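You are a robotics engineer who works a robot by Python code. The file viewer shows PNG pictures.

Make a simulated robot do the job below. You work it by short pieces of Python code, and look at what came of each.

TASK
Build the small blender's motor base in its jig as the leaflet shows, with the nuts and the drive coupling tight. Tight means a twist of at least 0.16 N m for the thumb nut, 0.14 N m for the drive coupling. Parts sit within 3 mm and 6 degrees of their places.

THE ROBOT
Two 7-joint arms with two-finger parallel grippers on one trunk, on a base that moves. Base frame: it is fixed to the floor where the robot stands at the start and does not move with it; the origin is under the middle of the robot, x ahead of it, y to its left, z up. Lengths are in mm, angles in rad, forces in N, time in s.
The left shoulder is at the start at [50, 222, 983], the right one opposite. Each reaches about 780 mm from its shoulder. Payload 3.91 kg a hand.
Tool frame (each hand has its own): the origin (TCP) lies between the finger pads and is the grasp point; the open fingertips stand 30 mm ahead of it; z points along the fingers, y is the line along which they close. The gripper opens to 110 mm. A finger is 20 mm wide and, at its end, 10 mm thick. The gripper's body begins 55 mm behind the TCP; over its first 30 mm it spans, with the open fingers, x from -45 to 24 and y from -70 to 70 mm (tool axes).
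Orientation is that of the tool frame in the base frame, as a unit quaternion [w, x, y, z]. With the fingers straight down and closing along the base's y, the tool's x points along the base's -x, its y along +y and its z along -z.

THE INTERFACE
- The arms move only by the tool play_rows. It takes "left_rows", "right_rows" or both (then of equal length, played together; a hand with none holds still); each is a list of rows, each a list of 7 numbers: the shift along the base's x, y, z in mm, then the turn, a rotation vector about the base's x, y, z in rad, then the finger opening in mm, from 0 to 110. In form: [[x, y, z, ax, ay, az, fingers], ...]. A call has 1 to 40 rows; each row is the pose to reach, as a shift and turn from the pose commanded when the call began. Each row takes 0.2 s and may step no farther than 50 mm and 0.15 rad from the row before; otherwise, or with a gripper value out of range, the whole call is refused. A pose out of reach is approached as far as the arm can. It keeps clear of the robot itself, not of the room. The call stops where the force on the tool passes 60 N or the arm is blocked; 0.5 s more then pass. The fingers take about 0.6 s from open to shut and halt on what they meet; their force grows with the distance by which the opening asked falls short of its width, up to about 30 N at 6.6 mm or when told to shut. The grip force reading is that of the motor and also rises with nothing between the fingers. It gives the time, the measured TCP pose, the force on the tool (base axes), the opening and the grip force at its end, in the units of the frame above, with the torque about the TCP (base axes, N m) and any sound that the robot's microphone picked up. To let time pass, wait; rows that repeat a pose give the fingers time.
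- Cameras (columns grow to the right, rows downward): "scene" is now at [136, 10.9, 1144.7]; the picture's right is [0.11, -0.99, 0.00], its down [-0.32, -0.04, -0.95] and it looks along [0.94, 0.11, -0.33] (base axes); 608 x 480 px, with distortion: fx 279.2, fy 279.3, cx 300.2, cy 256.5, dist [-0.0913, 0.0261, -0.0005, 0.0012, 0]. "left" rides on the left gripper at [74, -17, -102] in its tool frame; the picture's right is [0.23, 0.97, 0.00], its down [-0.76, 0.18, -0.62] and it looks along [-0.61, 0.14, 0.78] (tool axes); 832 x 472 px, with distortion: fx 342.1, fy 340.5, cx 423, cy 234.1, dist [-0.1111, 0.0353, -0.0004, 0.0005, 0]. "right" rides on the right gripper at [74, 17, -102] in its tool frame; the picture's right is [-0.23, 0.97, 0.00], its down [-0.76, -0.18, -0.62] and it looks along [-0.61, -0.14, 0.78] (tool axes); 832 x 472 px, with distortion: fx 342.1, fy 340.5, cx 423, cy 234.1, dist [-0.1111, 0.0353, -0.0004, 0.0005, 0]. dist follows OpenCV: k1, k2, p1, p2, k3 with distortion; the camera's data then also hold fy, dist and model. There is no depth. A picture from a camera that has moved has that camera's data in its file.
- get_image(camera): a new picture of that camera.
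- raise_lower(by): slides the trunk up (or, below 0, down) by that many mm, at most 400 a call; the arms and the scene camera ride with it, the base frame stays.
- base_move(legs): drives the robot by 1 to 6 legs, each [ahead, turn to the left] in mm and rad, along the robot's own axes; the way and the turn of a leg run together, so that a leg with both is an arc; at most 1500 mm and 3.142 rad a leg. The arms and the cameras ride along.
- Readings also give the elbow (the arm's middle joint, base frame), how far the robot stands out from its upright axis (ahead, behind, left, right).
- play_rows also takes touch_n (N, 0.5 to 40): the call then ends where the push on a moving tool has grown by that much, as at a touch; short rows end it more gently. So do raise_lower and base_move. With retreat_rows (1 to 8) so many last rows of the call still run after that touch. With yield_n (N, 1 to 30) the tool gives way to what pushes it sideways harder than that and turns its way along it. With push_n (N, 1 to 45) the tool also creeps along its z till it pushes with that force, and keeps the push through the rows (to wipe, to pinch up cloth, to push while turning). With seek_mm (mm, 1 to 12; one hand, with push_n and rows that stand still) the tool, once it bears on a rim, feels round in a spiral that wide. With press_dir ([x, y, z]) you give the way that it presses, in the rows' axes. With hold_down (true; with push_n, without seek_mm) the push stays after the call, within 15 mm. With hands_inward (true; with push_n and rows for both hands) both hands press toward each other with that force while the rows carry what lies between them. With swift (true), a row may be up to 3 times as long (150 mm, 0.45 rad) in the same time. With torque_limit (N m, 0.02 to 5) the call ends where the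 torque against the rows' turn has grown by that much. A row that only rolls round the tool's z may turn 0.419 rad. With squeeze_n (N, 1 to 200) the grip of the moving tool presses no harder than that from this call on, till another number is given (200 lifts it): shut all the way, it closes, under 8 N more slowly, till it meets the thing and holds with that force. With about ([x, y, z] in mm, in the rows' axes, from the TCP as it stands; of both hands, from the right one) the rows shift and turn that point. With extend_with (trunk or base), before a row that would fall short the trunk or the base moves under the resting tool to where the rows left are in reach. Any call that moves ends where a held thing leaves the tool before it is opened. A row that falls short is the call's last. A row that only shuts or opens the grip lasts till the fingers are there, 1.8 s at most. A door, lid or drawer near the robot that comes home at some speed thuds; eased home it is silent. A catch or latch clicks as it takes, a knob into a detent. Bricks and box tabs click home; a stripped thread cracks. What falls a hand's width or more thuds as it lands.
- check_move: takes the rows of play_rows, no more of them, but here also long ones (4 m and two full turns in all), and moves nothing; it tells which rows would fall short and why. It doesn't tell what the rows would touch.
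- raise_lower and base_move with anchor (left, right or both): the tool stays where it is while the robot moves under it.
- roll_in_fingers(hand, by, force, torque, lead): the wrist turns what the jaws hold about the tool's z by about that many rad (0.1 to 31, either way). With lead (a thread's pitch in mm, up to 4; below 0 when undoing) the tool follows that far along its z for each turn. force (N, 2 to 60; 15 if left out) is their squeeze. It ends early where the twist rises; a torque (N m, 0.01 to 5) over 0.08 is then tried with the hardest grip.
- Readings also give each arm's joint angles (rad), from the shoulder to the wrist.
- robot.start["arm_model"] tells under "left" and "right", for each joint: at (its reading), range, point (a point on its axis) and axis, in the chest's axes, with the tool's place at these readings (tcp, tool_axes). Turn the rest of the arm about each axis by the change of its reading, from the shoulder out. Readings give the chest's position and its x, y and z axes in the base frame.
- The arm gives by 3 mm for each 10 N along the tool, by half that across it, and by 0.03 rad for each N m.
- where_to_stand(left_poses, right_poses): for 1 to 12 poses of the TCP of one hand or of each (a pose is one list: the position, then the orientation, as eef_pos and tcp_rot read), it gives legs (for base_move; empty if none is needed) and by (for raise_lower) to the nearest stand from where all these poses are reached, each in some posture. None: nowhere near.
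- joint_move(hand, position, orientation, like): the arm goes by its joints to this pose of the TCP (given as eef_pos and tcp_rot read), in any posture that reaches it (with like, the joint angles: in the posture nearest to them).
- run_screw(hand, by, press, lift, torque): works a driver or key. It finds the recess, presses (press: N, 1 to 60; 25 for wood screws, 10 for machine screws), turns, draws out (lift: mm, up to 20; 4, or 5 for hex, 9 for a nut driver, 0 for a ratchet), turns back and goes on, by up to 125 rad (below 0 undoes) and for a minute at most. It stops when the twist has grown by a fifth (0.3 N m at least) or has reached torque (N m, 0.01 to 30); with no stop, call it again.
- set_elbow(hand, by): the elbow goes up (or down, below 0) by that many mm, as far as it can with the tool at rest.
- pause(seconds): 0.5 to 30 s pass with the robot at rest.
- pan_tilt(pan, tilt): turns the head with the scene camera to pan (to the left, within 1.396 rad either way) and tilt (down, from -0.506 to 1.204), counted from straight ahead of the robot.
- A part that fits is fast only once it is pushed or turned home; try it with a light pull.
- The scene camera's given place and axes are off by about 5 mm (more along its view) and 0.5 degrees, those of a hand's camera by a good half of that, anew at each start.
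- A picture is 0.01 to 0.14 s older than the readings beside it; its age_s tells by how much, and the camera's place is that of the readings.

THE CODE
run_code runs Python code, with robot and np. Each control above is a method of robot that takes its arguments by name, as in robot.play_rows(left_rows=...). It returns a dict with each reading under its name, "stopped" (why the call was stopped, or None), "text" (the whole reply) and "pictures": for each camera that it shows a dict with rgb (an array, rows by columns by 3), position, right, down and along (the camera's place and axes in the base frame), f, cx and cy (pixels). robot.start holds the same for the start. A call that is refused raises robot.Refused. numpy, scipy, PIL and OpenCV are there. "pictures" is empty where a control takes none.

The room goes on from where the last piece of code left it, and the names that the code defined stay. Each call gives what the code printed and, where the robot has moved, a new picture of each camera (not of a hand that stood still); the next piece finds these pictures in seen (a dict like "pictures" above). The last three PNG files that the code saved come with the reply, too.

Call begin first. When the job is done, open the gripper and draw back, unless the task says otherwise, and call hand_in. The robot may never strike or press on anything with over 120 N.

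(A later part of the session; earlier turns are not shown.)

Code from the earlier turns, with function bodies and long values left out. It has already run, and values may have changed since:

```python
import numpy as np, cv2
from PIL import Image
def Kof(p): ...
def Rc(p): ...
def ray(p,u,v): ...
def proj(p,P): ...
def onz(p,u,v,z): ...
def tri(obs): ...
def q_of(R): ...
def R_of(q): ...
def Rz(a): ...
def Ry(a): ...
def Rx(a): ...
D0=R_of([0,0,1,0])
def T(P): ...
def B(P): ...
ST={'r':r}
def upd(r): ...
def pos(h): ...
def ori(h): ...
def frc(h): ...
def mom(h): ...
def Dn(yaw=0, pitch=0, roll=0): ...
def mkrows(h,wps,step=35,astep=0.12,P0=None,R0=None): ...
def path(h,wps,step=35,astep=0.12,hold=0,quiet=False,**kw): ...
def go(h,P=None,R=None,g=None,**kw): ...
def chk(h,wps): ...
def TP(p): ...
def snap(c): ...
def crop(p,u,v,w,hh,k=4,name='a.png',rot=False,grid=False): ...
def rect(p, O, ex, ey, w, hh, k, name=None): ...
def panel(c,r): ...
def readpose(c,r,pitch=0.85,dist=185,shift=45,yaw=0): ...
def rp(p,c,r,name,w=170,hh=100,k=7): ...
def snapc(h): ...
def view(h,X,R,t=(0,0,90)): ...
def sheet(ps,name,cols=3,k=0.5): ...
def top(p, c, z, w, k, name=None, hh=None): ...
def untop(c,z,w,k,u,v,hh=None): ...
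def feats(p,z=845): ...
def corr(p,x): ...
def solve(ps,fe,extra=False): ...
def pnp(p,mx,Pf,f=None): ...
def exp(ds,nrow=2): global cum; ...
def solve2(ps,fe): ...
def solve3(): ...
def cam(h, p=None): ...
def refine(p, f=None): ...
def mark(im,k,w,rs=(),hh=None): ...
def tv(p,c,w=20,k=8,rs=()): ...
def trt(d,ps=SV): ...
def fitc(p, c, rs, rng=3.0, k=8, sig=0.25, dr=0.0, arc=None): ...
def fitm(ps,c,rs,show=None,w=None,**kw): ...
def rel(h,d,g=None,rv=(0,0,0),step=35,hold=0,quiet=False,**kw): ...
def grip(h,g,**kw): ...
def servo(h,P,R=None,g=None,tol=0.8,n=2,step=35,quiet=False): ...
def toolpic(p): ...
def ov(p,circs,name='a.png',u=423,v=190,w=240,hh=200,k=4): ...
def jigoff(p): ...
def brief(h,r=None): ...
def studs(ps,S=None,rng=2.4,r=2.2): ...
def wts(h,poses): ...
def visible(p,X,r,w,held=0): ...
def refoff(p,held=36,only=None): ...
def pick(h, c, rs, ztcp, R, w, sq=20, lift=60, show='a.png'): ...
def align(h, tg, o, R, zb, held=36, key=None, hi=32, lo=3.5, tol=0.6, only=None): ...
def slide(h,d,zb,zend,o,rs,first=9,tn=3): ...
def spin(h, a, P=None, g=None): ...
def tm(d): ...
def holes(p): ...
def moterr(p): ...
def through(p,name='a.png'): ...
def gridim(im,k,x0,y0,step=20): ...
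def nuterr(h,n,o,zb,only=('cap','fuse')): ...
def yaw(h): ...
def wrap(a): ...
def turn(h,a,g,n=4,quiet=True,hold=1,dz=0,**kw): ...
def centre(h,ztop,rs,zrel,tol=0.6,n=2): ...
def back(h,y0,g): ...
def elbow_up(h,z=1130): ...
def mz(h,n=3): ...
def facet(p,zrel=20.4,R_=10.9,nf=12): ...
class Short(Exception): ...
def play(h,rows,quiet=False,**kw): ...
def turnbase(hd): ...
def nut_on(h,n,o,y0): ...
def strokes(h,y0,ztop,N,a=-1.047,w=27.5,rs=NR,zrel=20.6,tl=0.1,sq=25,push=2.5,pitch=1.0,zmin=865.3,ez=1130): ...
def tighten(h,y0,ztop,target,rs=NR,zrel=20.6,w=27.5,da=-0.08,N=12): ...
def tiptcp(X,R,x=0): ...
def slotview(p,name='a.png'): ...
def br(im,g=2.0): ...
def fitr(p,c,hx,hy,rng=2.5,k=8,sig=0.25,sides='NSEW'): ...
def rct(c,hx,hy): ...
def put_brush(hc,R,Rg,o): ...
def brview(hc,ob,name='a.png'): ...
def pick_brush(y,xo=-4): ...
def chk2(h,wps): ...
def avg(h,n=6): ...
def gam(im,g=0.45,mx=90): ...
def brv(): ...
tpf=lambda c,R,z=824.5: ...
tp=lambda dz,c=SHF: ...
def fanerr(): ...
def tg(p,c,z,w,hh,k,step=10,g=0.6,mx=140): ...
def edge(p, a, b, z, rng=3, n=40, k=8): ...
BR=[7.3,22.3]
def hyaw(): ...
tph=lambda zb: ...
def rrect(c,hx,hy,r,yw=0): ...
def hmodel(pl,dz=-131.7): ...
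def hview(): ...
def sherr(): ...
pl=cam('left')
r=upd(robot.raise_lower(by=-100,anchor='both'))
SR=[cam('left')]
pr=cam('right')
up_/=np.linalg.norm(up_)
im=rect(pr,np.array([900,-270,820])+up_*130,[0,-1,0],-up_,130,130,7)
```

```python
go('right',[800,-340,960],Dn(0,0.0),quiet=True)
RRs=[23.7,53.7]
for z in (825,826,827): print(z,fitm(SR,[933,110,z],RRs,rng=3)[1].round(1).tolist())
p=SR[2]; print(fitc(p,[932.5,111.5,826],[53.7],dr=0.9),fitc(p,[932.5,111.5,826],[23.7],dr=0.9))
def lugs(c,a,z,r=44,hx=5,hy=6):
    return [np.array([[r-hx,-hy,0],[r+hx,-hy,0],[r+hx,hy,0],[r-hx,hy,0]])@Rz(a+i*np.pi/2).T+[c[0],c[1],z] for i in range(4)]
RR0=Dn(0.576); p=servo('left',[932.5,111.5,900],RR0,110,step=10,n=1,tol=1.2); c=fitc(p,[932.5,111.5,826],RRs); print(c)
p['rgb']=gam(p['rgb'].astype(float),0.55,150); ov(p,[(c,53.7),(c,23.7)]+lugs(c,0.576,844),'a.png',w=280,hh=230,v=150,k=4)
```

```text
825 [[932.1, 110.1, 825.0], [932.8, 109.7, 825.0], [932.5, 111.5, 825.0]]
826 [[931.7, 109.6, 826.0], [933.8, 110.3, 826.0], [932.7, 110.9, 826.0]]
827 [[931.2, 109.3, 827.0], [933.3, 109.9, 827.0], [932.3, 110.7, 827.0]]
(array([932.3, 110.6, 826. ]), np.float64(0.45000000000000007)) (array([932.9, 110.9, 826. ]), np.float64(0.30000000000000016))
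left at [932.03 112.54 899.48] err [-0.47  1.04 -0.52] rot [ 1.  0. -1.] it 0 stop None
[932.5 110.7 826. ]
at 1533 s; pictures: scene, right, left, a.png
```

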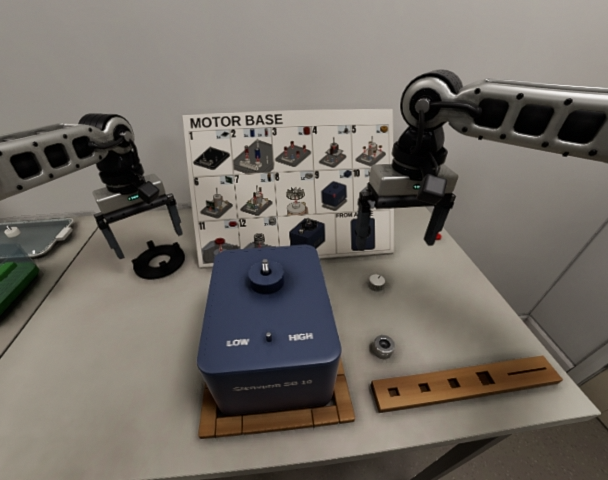

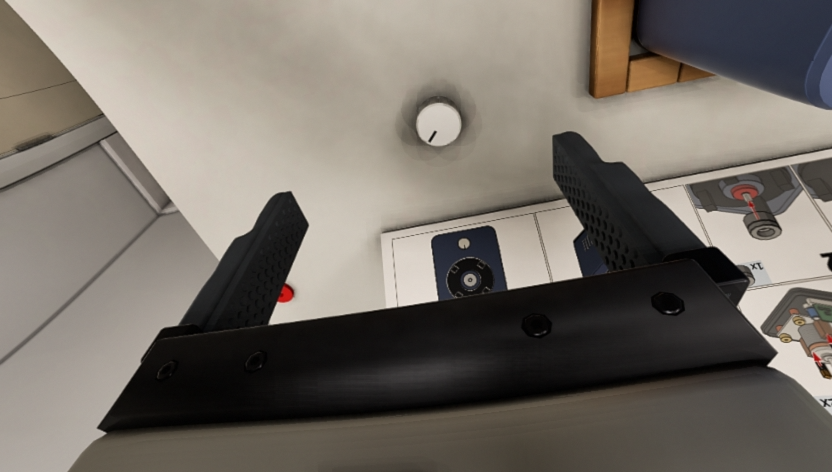

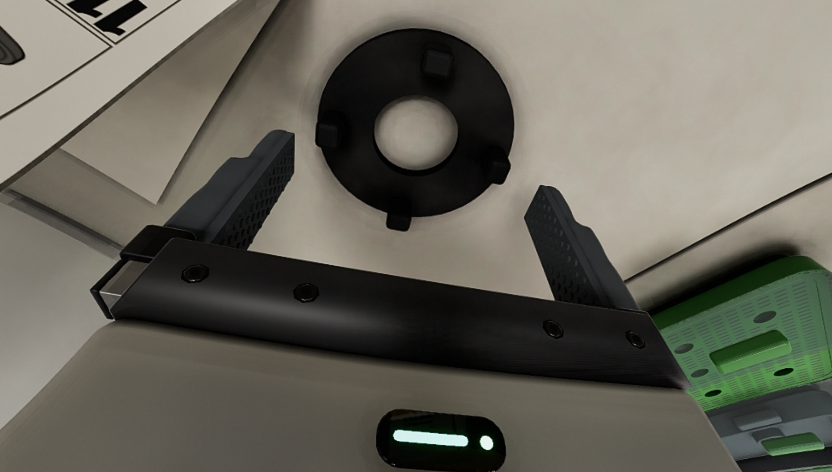

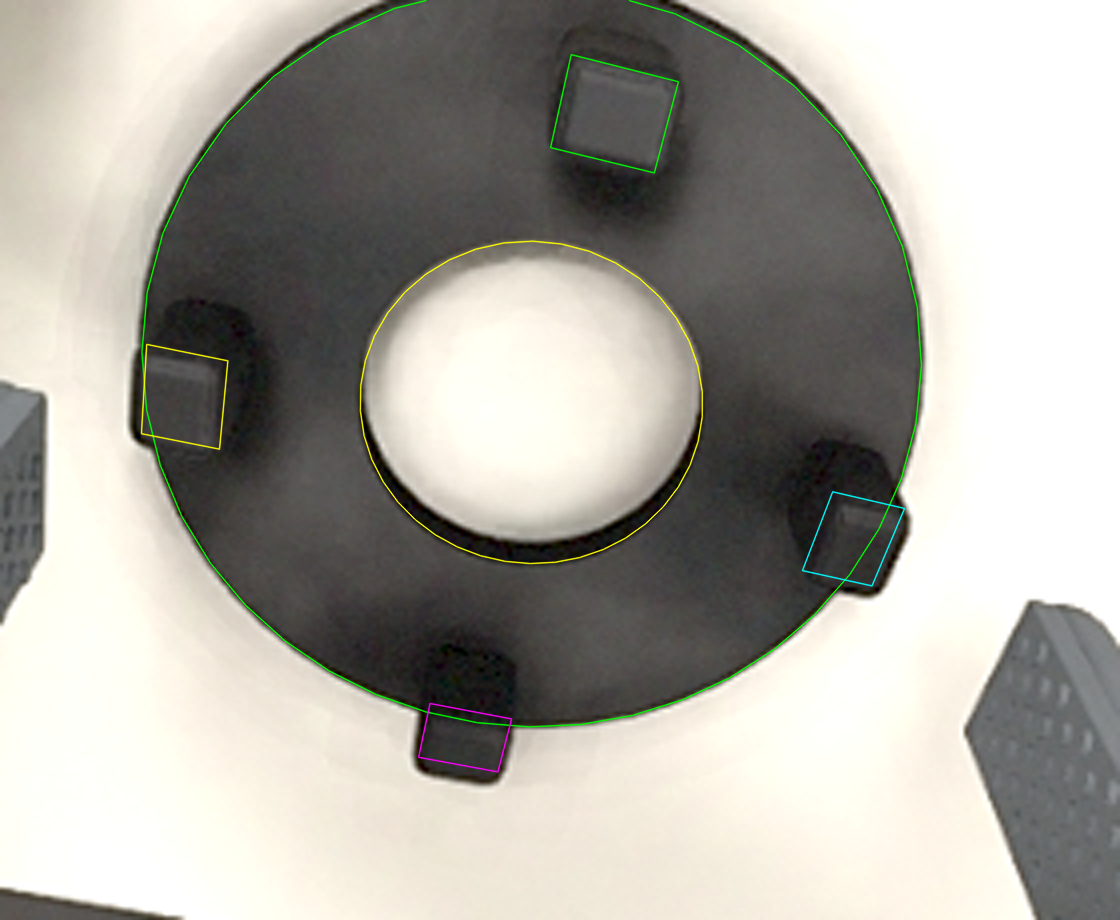

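```python
d=c-p['tcp']; rel('left',[d[0],d[1],859.5-p['tcp'][2]],step=4,touch_n=3,hold=1)
for i in range(3):
    p=cam('left'); c=fitc(p,c,[24]); d=c-p['tcp']; d[2]=859.5-p['tcp'][2]; print('off',d)
    if np.abs(d).max()<0.9 or i==2 or ST['r']['stopped']: break
    rel('left',d*.8,hold=1,quiet=True)
if not ST['r']['stopped']:
    grip('left',0,squeeze_n=25); p=cam('left'); c=fitc(p,c,[24]); org=p['Rt'].T@(c-p['tcp']); Rgr=p['Rt']; print(org,yaw('left'))
    rel('left',[0,0,9],step=3,quiet=True); rel('left',[0,0,30],step=10,hold=1)
    p=cam('left'); c=p['tcp']+p['Rt']@org; print(fitc(p,c,[24])-c)
p['rgb']=gam(p['rgb'].astype(float),0.55,150); ov(p,[(c,54),(c,24)]+lugs(c,yaw('left'),c[2]+20.5,45),'a.png',w=320,hh=260,v=180,k=4)
```

```text
L t=1536 P [933.4 109.1 859.1] z [-0.0, 0.002, -1.0] yaw 0.570 F [ 0.3 -0.6  0.7] M [ 0.02 -0.01  0.02] open 109.8 gf 0.1 elb [ 657.  195. 1083.] | stop:  | left roll: [0.698, -5.236]
off [-1.06  0.31  0.36]
off [-1.07  0.19  0.36]
off [ 0.48  0.37 -0.58]
L t=1538 P [932.4 110.1 860.6] z [0.0, 0.0, -1.0] yaw 0.575 F [ 1.  -0.7 -0.1] M [ 0.05  0.01 -0.04] open 99.4 gf 23.6 elb [ 660.  197. 1090.] | stop:  | left roll: [0.698, -5.236]
[-0.5   0.44 34.24] 0.5748133990988397
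L t=1540 P [930.9 109.3 898.1] z [0.0, 0.0, -1.0] yaw 0.575 F [-1.   0.  -0.3] M [-0.01 -0.02  0.02] open 99.3 gf 23.4 elb [ 657.  200. 1105.] | stop:  | left roll: [0.698, -5.236]
[-0.1  0.   0. ]
at 1540 s; pictures: scene, left, a.png
```

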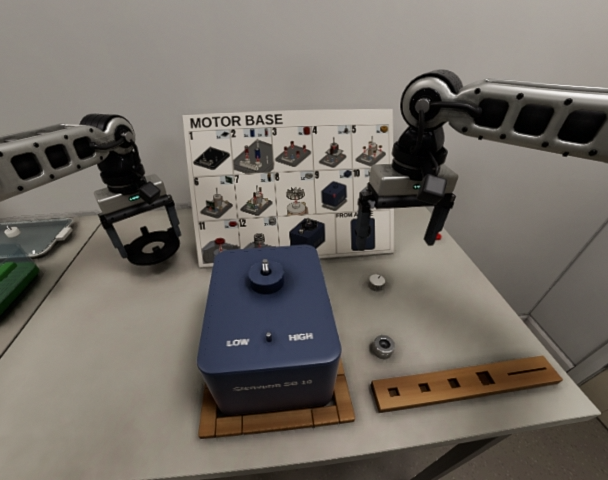

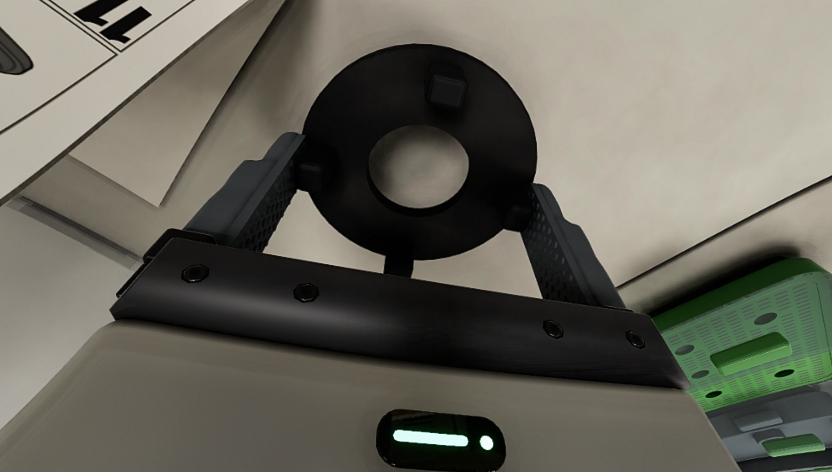

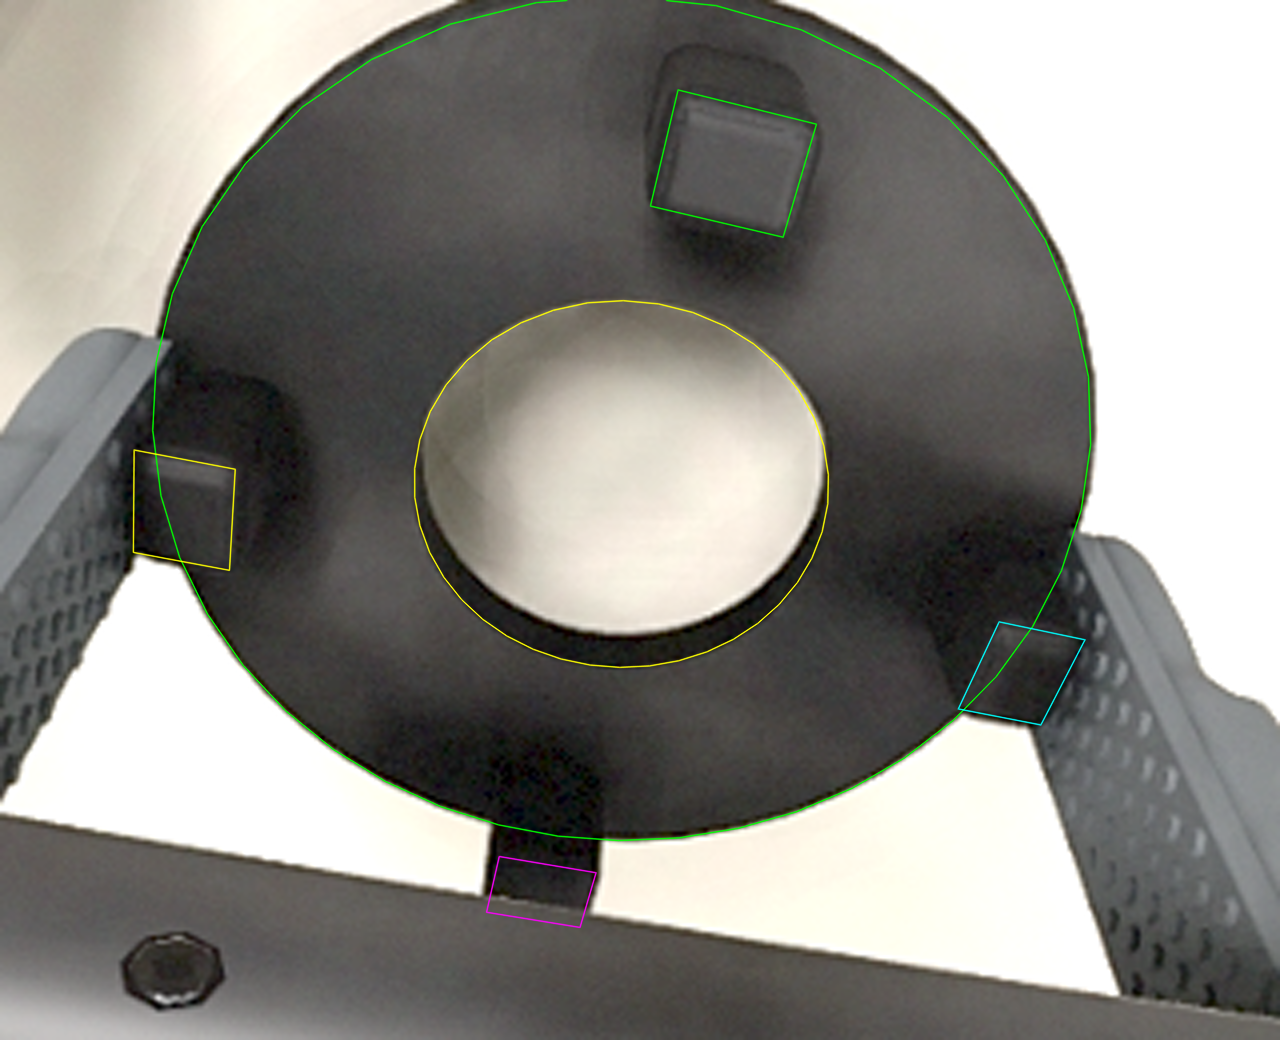

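```python
RRP=Rz(np.pi/4-0.575)@Rgr; BOS=np.array([722.2,-128.4,966.])
tpr=lambda zb,c=BOS: np.r_[c[:2],zb+5.7]-RRP@org
wp=[([860,110,990],RR0),([780,30,1045],RRP),(tpr(1003),RRP)]; print(chk2('left',wp+[(tpr(946),RRP)]))
path('left',wp,step=30,hold=1); go('left',tpr(990),RRP,step=5,hold=1,quiet=True)
p=cam('left'); c=fitc(p,BOS,[7.3]); W=p['tcp']+p['Rt']@org; print(c,W)
p['rgb']=gam(p['rgb'].astype(float),0.6,170); ov(p,[(c,7.3),(c,23),(W,24)],'a.png',w=240,hh=200,v=150,k=4)
```

```text
every row is in reach
L t=1543 P [ 723.6 -128.  1046.2] z [-0.002, -0.001, -1.0] yaw 0.788 F [0.3 0.2 0.1] M [ 0.    0.   -0.03] open 99.3 gf 23.8 elb [ 647.  148. 1215.] | stop:  | left roll: [2.094, -4.712]
[ 721.6 -128.7  966. ] [ 721.44 -128.18  993.89]
at 1544 s; pictures: scene, left, a.png
```

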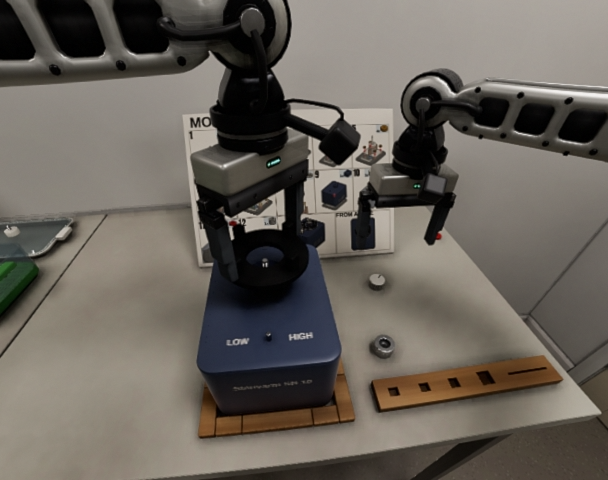

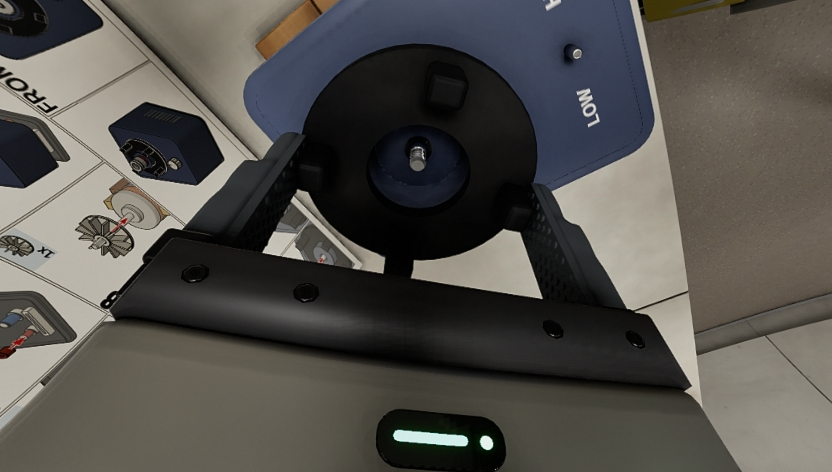

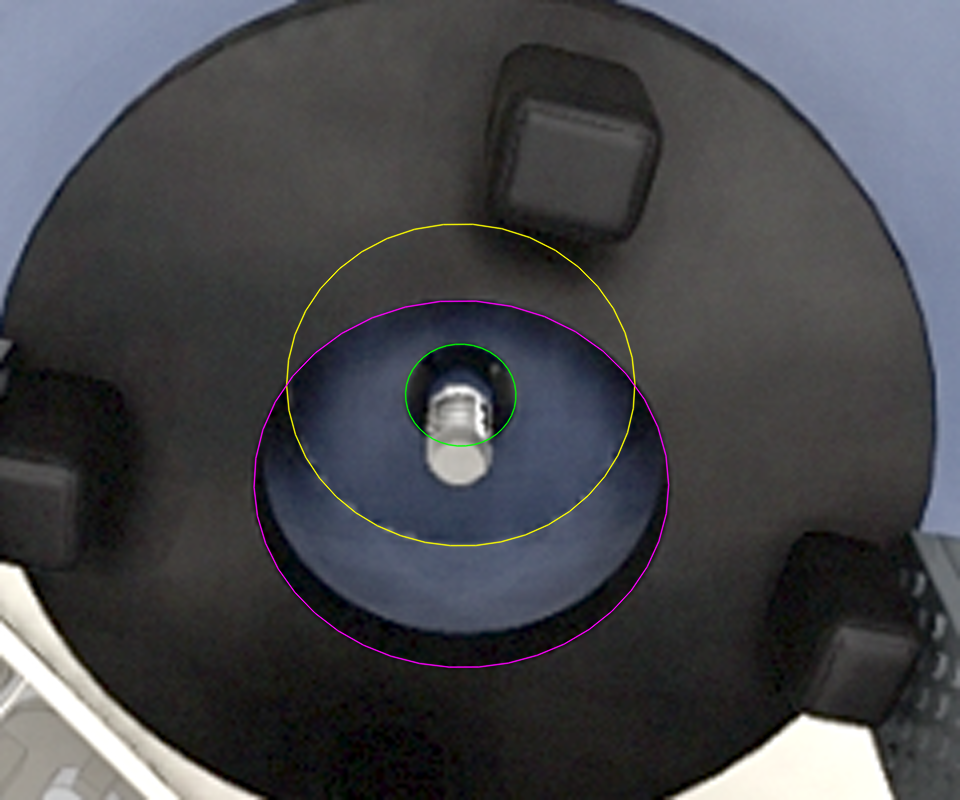

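```python
def rgerr():
    p=cam('left'); c=fitc(p,BOS,[7.3],rng=2); s=fitc(p,[BOS[0],BOS[1],984.2],[2.9],rng=2); W=p['tcp']+p['Rt']@org; d=(c*.6+s*.4-W)[:2]; print(c,s,'d',d,'bottom',W[2]-5.7); return p,d,W,c
d=(c-W); rel('left',[d[0],d[1],969.5+5.7-W[2]],step=4,hold=1,quiet=True,touch_n=3)
for i in range(4):
    p,d,W,c=rgerr()
    if np.linalg.norm(d)<0.5 or i==3: break
    rel('left',[d[0]*.7,d[1]*.7,0],hold=1,quiet=True)
rel('left',[d[0]*.5,d[1]*.5,-25],step=1.0,touch_n=3,hold=1)
p,d,W,c=rgerr(); p['rgb']=gam(p['rgb'].astype(float),0.6,170); ov(p,[(c,7.3),(W,24)],'a.png',w=240,hh=200,v=170,k=4)
```

```text
[ 722.3 -128.5  966. ] [ 722.5 -128.   984.2] d [0.35 0.9 ] bottom 968.7222967474263
[ 722.3 -128.4  966. ] [ 722.5 -128.   984.2] d [0.31 0.79] bottom 968.7856566893599
[ 722.4 -128.6  966. ] [ 722.7 -128.1  984.2] d [ 0.23 -0.13] bottom 969.9581306909175
L t=1552 P [ 722.  -127.9  987.4] z [0.0, 0.0, -1.0] yaw 0.786 F [-0.1  0.1  0.4] M [ 0.07 -0.06  0.03] open 99.3 gf 23.5 elb [ 656.  152. 1189.] | stop: stopped in row 25 (left hand): the force on the tool changed by as much as was asked | left roll: [2.094, -4.538]
[ 721.1 -128.7  966. ] [ 721.4 -128.1  984.2] d [-1.   -0.82] bottom 947.4755422058175
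at 1552 s; pictures: scene, left, a.png
```

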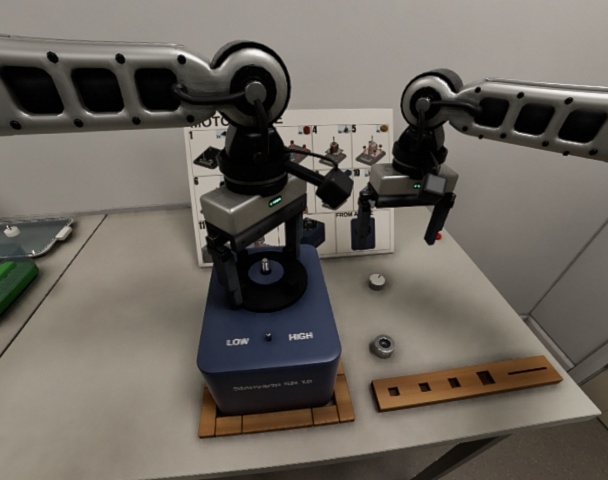

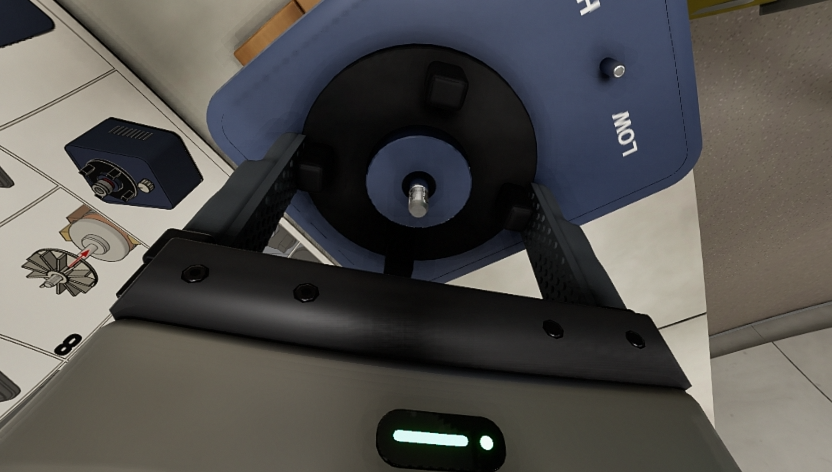

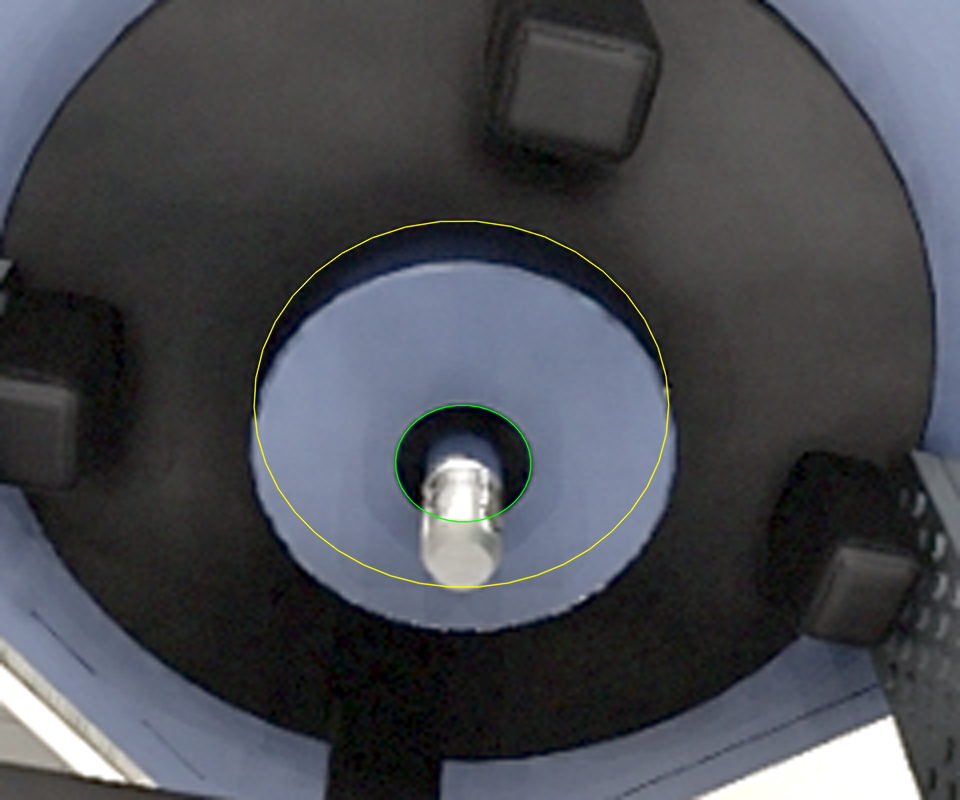

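```python
r=rel('left',[0,0,-6],step=0.8,touch_n=12,hold=1); p,d,W,c=rgerr()
f=frc('left')[2]
if f>2: rel('left',[0,0,f*0.3],hold=1)
grip('left',109); rel('left',[0,0,24],step=6,quiet=True); rel('left',[0,0,40],step=20,hold=1)
p=cam('left'); c=fitc(p,[722.2,-128.4,954.3],[54]); print(c)
p['rgb']=gam(p['rgb'].astype(float),0.6,170); ov(p,[(c,54)]+lugs(c,np.pi/4,c[2]+20.5,45),'a.png',w=280,hh=240,v=130,k=4)
```

```text
L t=1554 P [ 721.7 -127.9  987.3] z [0.0, 0.0, -1.0] yaw 0.786 F [ 0.8 -0.2 10.7] M [ 0.13  0.09 -0.04] open 99.3 gf 23.3 elb [ 655.  153. 1191.] | stop:  | left roll: [2.094, -4.538]
[ 721.  -128.6  966. ] [ 721.4 -128.1  984.2] d [-0.75 -0.83] bottom 947.3833917354666
L t=1555 P [ 721.7 -127.9  987.4] z [0.0, 0.0, -1.0] yaw 0.786 F [-0.1  0.3  7.4] M [ 0.11  0.02 -0.03] open 99.3 gf 23.3 elb [ 655.  153. 1191.] | stop:  | left roll: [2.094, -4.538]
L t=1556 P [ 721.6 -127.9  987.4] z [0.0, 0.0, -1.0] yaw 0.786 F [-0.5  0.   0.1] M [0.   0.01 0.  ] open 109.1 gf 0.1 elb [ 656.  152. 1187.] | stop:  | left roll: [2.094, -4.538]
L t=1558 P [ 721.8 -129.4 1049.7] z [-0.002, -0.001, -1.0] yaw 0.786 F [ 0.7 -0.1  0.4] M [ 0.01 -0.02  0.01] open 109.1 gf 0.2 elb [ 644.  147. 1217.] | stop:  | left roll: [2.094, -4.712]
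[ 722.  -128.8  954.3]
at 1558 s; pictures: scene, left, a.png
```

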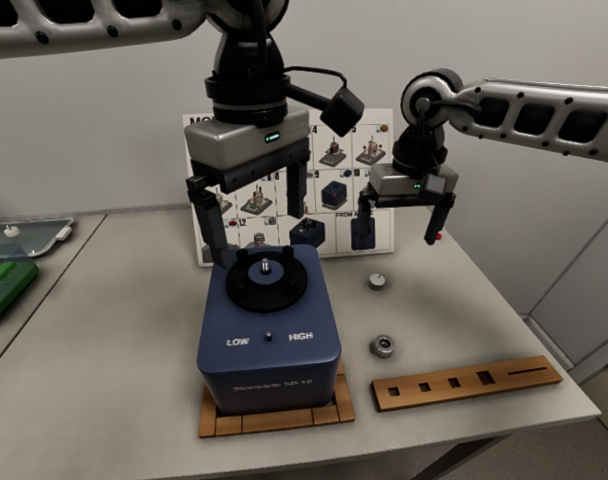

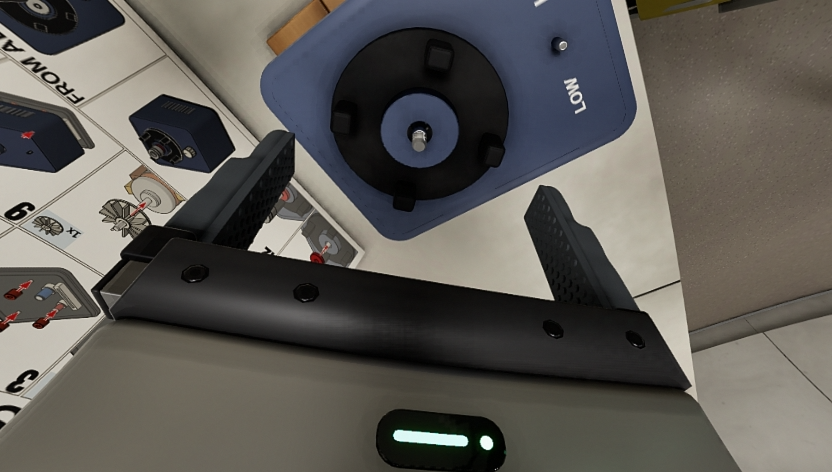

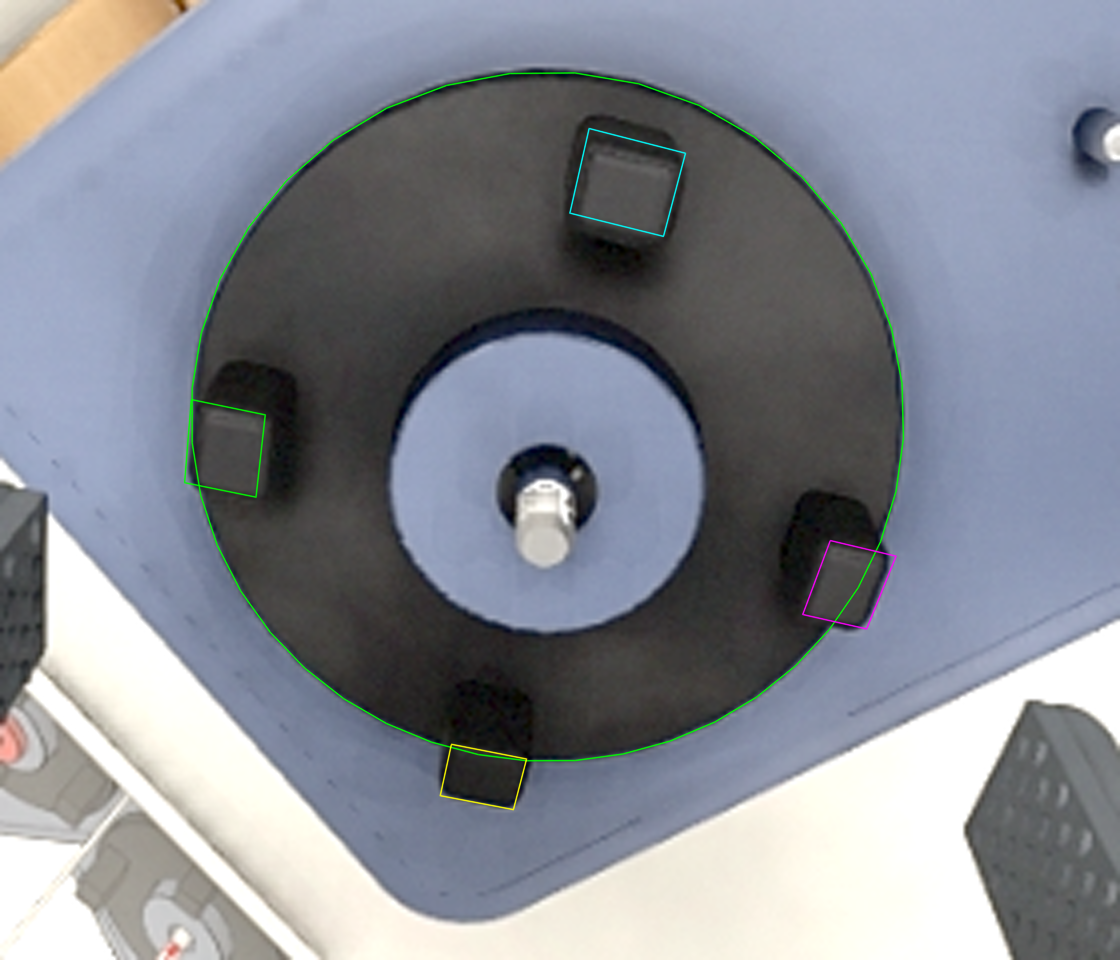

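```python
go('left',[680,30,1070],Dn(np.pi/2),110,quiet=True); spin('left',np.pi,[660,40,1060]); go('left',[640,-20,1010],Dn(-np.pi/2,0.7),hold=1); pl=cam('left')
SK=[cam('right')]
go('right',[813,-333,900],Dn(-0.5),45,hold=1,quiet=True); SK.append(cam('right'))
go('right',[813,-333,900],Dn(-2.0),45,hold=1,quiet=True); SK.append(cam('right'))
P,cs,e=fitm(SK,[813.8,-333.2,837],[12.8],show='a.png',w=36); print(P,cs)
uv=proj(pl,np.array([632.8,-128.8,955])); ov(pl,[([632.8,-128.8,960],2),([632.8,-128.8,948.5],3)],'b.png',u=uv[0],v=uv[1],w=80,hh=80,k=9)
```

```text
L t=1566 P [ 660.8   39.1 1059.9] z [0.011, -0.004, -1.0] yaw -1.567 F [ 0.4 -0.7 -0.3] M [-0.01  0.02  0.02] open 109.1 gf 0.0 elb [ 508.  284. 1282.] | stop:  | left roll: [5.934, -0.524]
L t=1567 P [ 640.3  -20.9 1010.2] z [-0.002, -0.644, -0.765] yaw -1.573 F [ 0.9 -0.1 -0.4] M [ 0.03 -0.01  0.03] open 109.1 gf 0.1 elb [ 498.  353. 1190.] | stop:  | left roll: [5.76, -0.698]
[ 813.4  -333.1   832.03] [[ 811.3 -330.5  837. ]
 [ 810.9 -333.2  837. ]
 [ 815.9 -332.2  837. ]]
at 1572 s; pictures: scene, right, left, a.png, b.png
```

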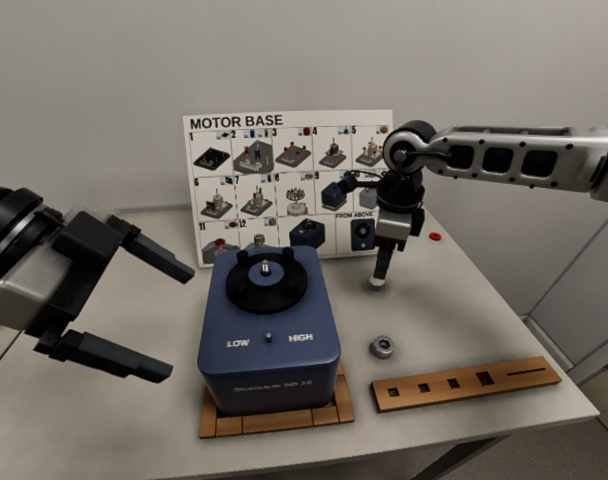

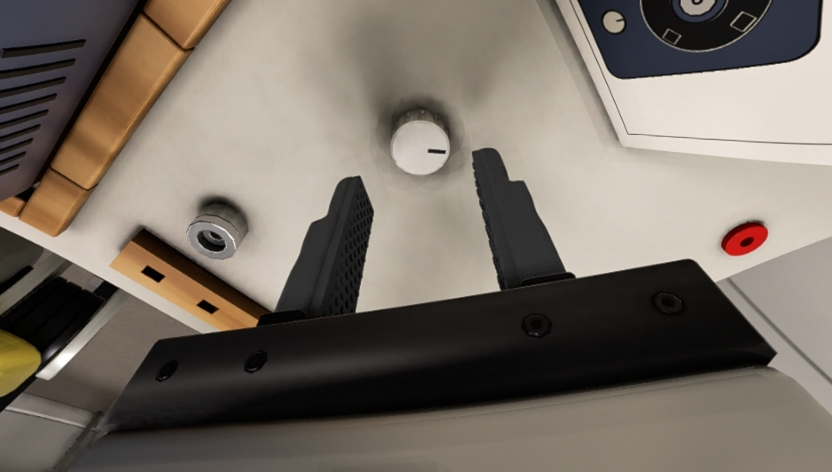

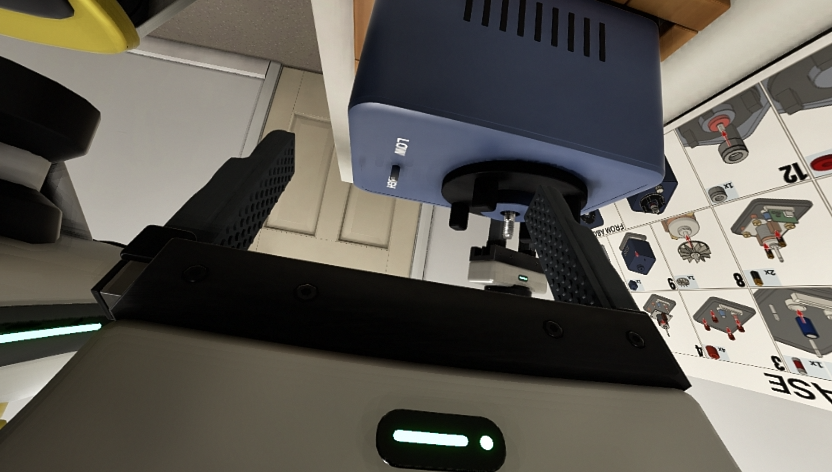

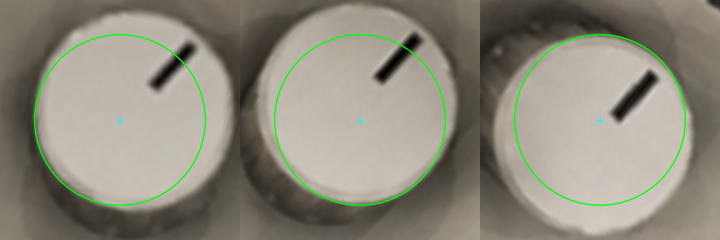

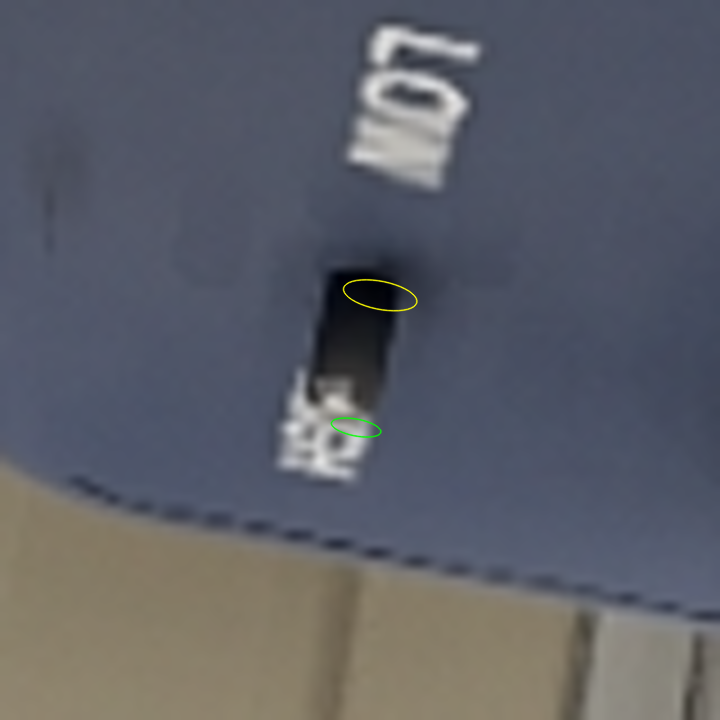

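```python
KN=np.array([813.8,-333.2,838.])
for it in range(2):
    P,cs,e=fitm(SK,KN,[14.7],show='a.png',w=40); print(P,cs.round(1).tolist()); KN=P
print([fitc(p,c,[14.7],dr=0.9,rng=1)[1] for p,c in zip(SK,cs)])
def pointer(p,c):
    k=10; im=top(p,c,c[2],30,k).astype(float).mean(2); v,u=np.mgrid[:300,:300]; X=-(v-149.5)/k; Y=-(u-149.5)/k; rr=np.hypot(X,Y)
    bg=np.median(im[rr<11]); w=np.clip(bg*0.6-im,0,None)*(rr<13.2); m=np.array([(w*X).sum(),(w*Y).sum()])/w.sum()
    C=np.cov(np.array([X.ravel(),Y.ravel()]),aweights=w.ravel()); ev=np.linalg.eigh(C)[1][:,1]; ev*=np.sign(ev@m)
    return np.degrees(np.arctan2(m[1],m[0])).round(1),np.degrees(np.arctan2(ev[1],ev[0])).round(1)
print([pointer(p,c) for p,c in zip(SK,cs)])
```

```text
[ 813.38 -332.52  835.47] [[812.2, -332.6, 838.0], [813.0, -332.4, 838.0], [814.0, -330.8, 838.0]]
[ 813.44 -332.58  835.04] [[813.1, -332.7, 835.5], [813.7, -333.0, 835.5], [813.5, -331.7, 835.5]]
[np.float64(0.30000000000000016), np.float64(0.45000000000000007), np.float64(0.30000000000000016)]
[(np.float64(-40.3), np.float64(-43.0)), (np.float64(-42.4), np.float64(-42.3)), (np.float64(-48.2), np.float64(-42.2))]
at 1572 s; pictures: a.png
```

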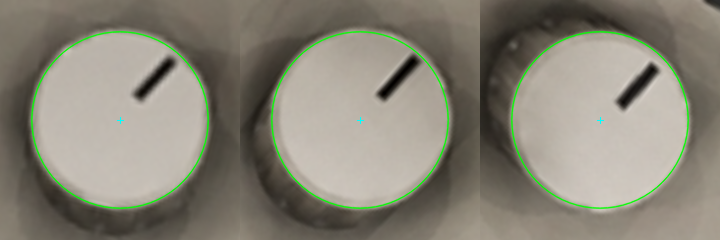

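```python
RK=Dn(-0.74); KN=np.array([813.5,-332.6,835.3])
servo('right',[KN[0],KN[1],880],RK,42,step=10,n=1,tol=1.2)
ok=pick('right',KN,[14.9],854,RK,42,sq=20,lift=50)
p=cam('right'); q=toolpic(p); print(pointer(q,ok+[0,0,1.3]),np.degrees(yaw('right')))
```

```text
right at [ 814.36 -332.32  879.57] err [ 0.86  0.28 -0.43] rot [ 0. -1. -2.] it 1 stop None
  off [  0.2   -0.1  -19.36] -0.6642829020272529
R t=1578 P [ 812.9 -332.8  854.4] z [0.001, 0.002, -1.0] yaw -0.744 F [-0.3 -0.6 -0.1] M [ 0.    0.01 -0.04] open 29.5 gf 18.0 elb [ 612. -532. 1107.] | stop:  | right roll: [4.538, -1.396]
R t=1580 P [ 812.5 -331.9  906. ] z [0.001, 0.002, -1.0] yaw -0.744 F [-0.5  0.6  0.1] M [ 0.   -0.03 -0.01] open 29.5 gf 17.9 elb [ 608. -533. 1129.] | stop:  | right roll: [4.538, -1.396]
  in hand [  0.    -0.1  -19.22]
(np.float64(52.0), np.float64(125.8)) -42.62292750275599
at 1580 s; pictures: scene, right, a.png
```

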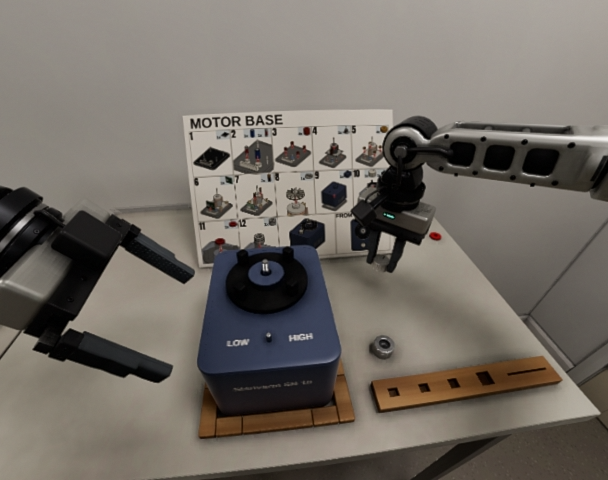

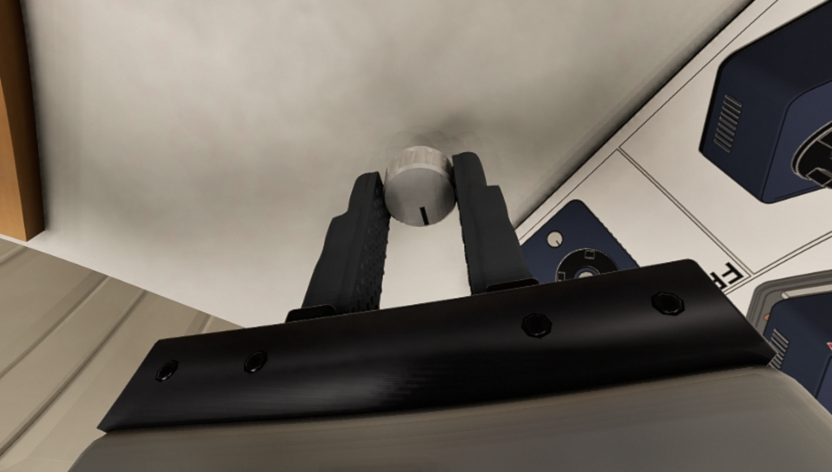

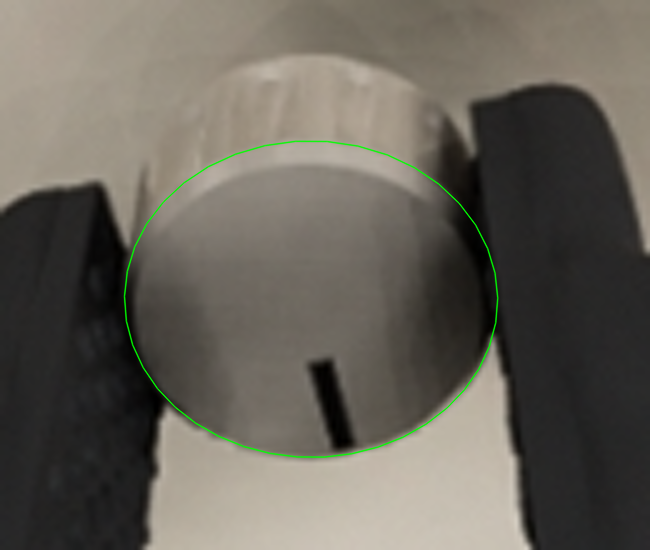

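```python
def pointer2(p,c):
    k=10; im=top(p,c,c[2],30,k).astype(float).mean(2); ys=[];xs=np.arange(6.5,12.1,0.5)
    for x in xs:
        row=im[int(149.5-x*k)][110:190]; w=np.clip(np.median(row)*0.7-row,0,None); ys.append(-((w*np.arange(110,190)).sum()/w.sum()-149.5)/k)
    return np.degrees(np.arctan(np.polyfit(xs,ys,1)[0])).round(1),np.degrees(np.arctan(np.mean(ys)/np.mean(xs))).round(1)
print(pointer2(q,ok+[0,0,1.3]))
PIN=np.array([632.6,-128.6,960.]); zbk=34.2; RKP=Dn(0)
wp=[([790,-320,1010],RK),([680,-230,1030],RKP),([PIN[0],PIN[1],960+zbk+28],RKP)]; print(chk2('right',wp+[([PIN[0],PIN[1],978],RKP)]))
path('right',wp,step=30,hold=1); p=cam('right'); c=fitc(p,PIN,[2.0]); print(c,p['tcp'])
ov(p,[(c,2.0),(c-[0,0,11.5],3)],'a.png',w=120,hh=120,v=140,k=7)
```

```text
(np.float64(-0.1), np.float64(-1.7))
every row is in reach
R t=1584 P [ 633.3 -130.6 1019.7] z [0.0, 0.004, -1.0] yaw 0.002 F [-0.1  0.3  0.5] M [ 0.01 -0.02 -0.02] open 29.5 gf 17.9 elb [ 640. -422. 1212.] | stop:  | right roll: [5.236, -1.571]
[ 631.6 -127.   960. ] [ 634.02 -130.64 1020.96]
at 1584 s; pictures: scene, right, a.png
```

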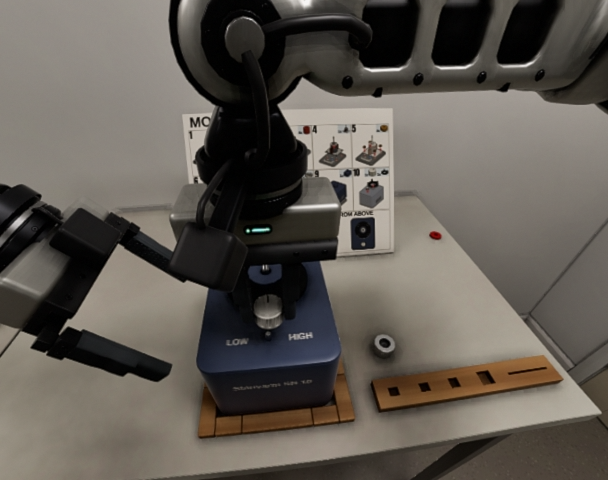

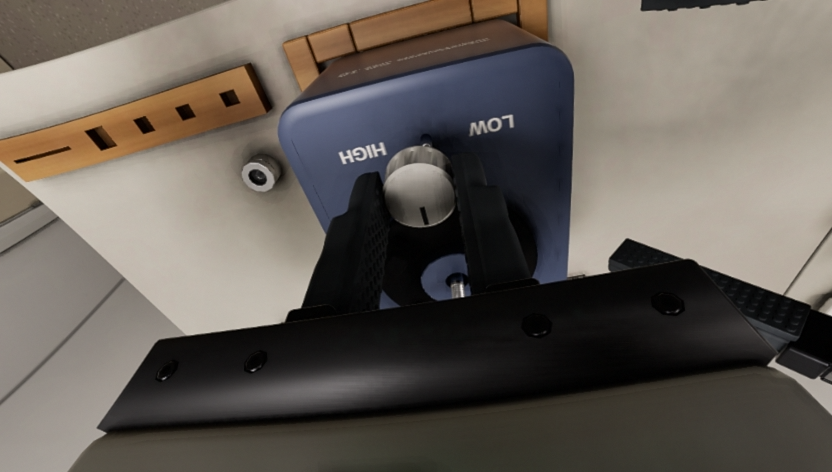

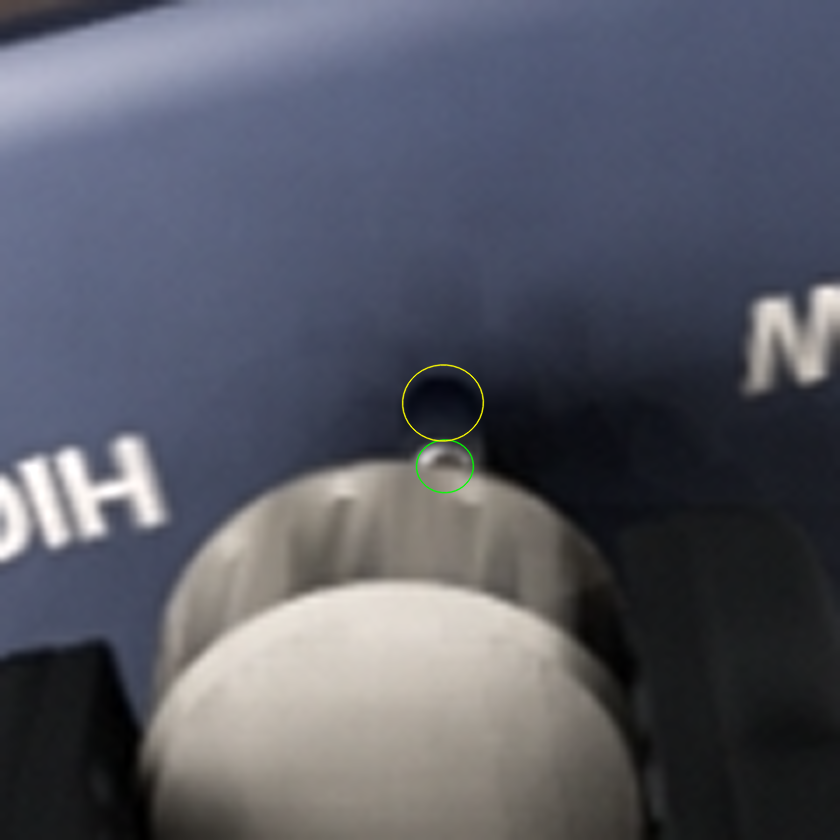

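```python
rel('right',[10,2,0],hold=1,quiet=True); p0=cam('right'); c0=fitc(p0,PIN,[1.9],sig=0.2); print(c0)
a=ov(p0,[(c0,1.9),(c0-[0,0,11.5],3)],None,w=60,hh=60,v=130,k=10)
ZH=948.5
def patch(p,c,w,hh,k=8): return top(p,c,ZH,w,k,hh=hh).astype(np.float32).mean(2)
LET={'LOW':np.array([c0[0]-1,c0[1]+38]),'HIGH':np.array([c0[0]-1,c0[1]-38])}
TM={k:patch(p0,v,22,12) for k,v in LET.items()}
def track(p):
    out=[]
    for k,v in LET.items():
        m=cv2.matchTemplate(patch(p,v,30,20),TM[k],cv2.TM_CCOEFF_NORMED); _,s,_,(u,v_)=cv2.minMaxLoc(m); out.append([-(v_-32)/8,-(u-32)/8,s])
    return np.array(out)
def kerr():
    p=cam('right'); t=track(p); W=p['tcp']+p['Rt']@D0.T@np.array([ok[0],ok[1],-zbk]); d=c0[:2]+t[:,:2].mean(0)-W[:2]; print(t.round(2).tolist(),'d',d,'above',W[2]-960); return p,d,W
p,d,W=kerr(); rel('right',[d[0],d[1],0],hold=1,quiet=True); p,d,W=kerr(); rel('right',[d[0],d[1],963.5-W[2]],step=4,hold=1,quiet=True,touch_n=3)
for i in range(4):
    p,d,W=kerr()
    if np.linalg.norm(d)<0.45 or i==3: break
    rel('right',[d[0]*.7,d[1]*.7,0],hold=1,quiet=True)
pl=cam('left'); 
b=gridim(gam(rect(pl,[632.6-25,-128.6,990],[1,0,0],[0,0,-1],50,50,12).astype(float),0.6,180),12,-25,-30,5); sheet([a,b],'a.png',2,1)
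```

```text
[ 631.1 -127.8  960. ]
[[0.0, 0.0, 1.0], [0.0, 0.0, 1.0]] d [-12.75   1.07] above 27.674061853792637
[[0.5, 0.38, 0.94], [0.62, 0.38, 0.99]] d [ 1.75 -0.59] above 27.299253972362294
[[-1.0, -0.38, 0.67], [-1.0, 0.25, 0.82]] d [-1.88 -1.52] above 1.947701080943375
[[-0.38, 0.38, 0.68], [-0.38, 0.88, 0.69]] d [-0.62 -0.61] above 1.9337977445803745
[[0.25, 0.0, 0.73], [0.12, 0.12, 0.63]] d [-0.21  0.5 ] above 2.413667453209996
[[-0.12, 0.25, 0.74], [-0.25, 0.62, 0.53]] d [0.63 0.57] above 1.8007126446613029
at 1588 s; pictures: scene, right, a.png
```

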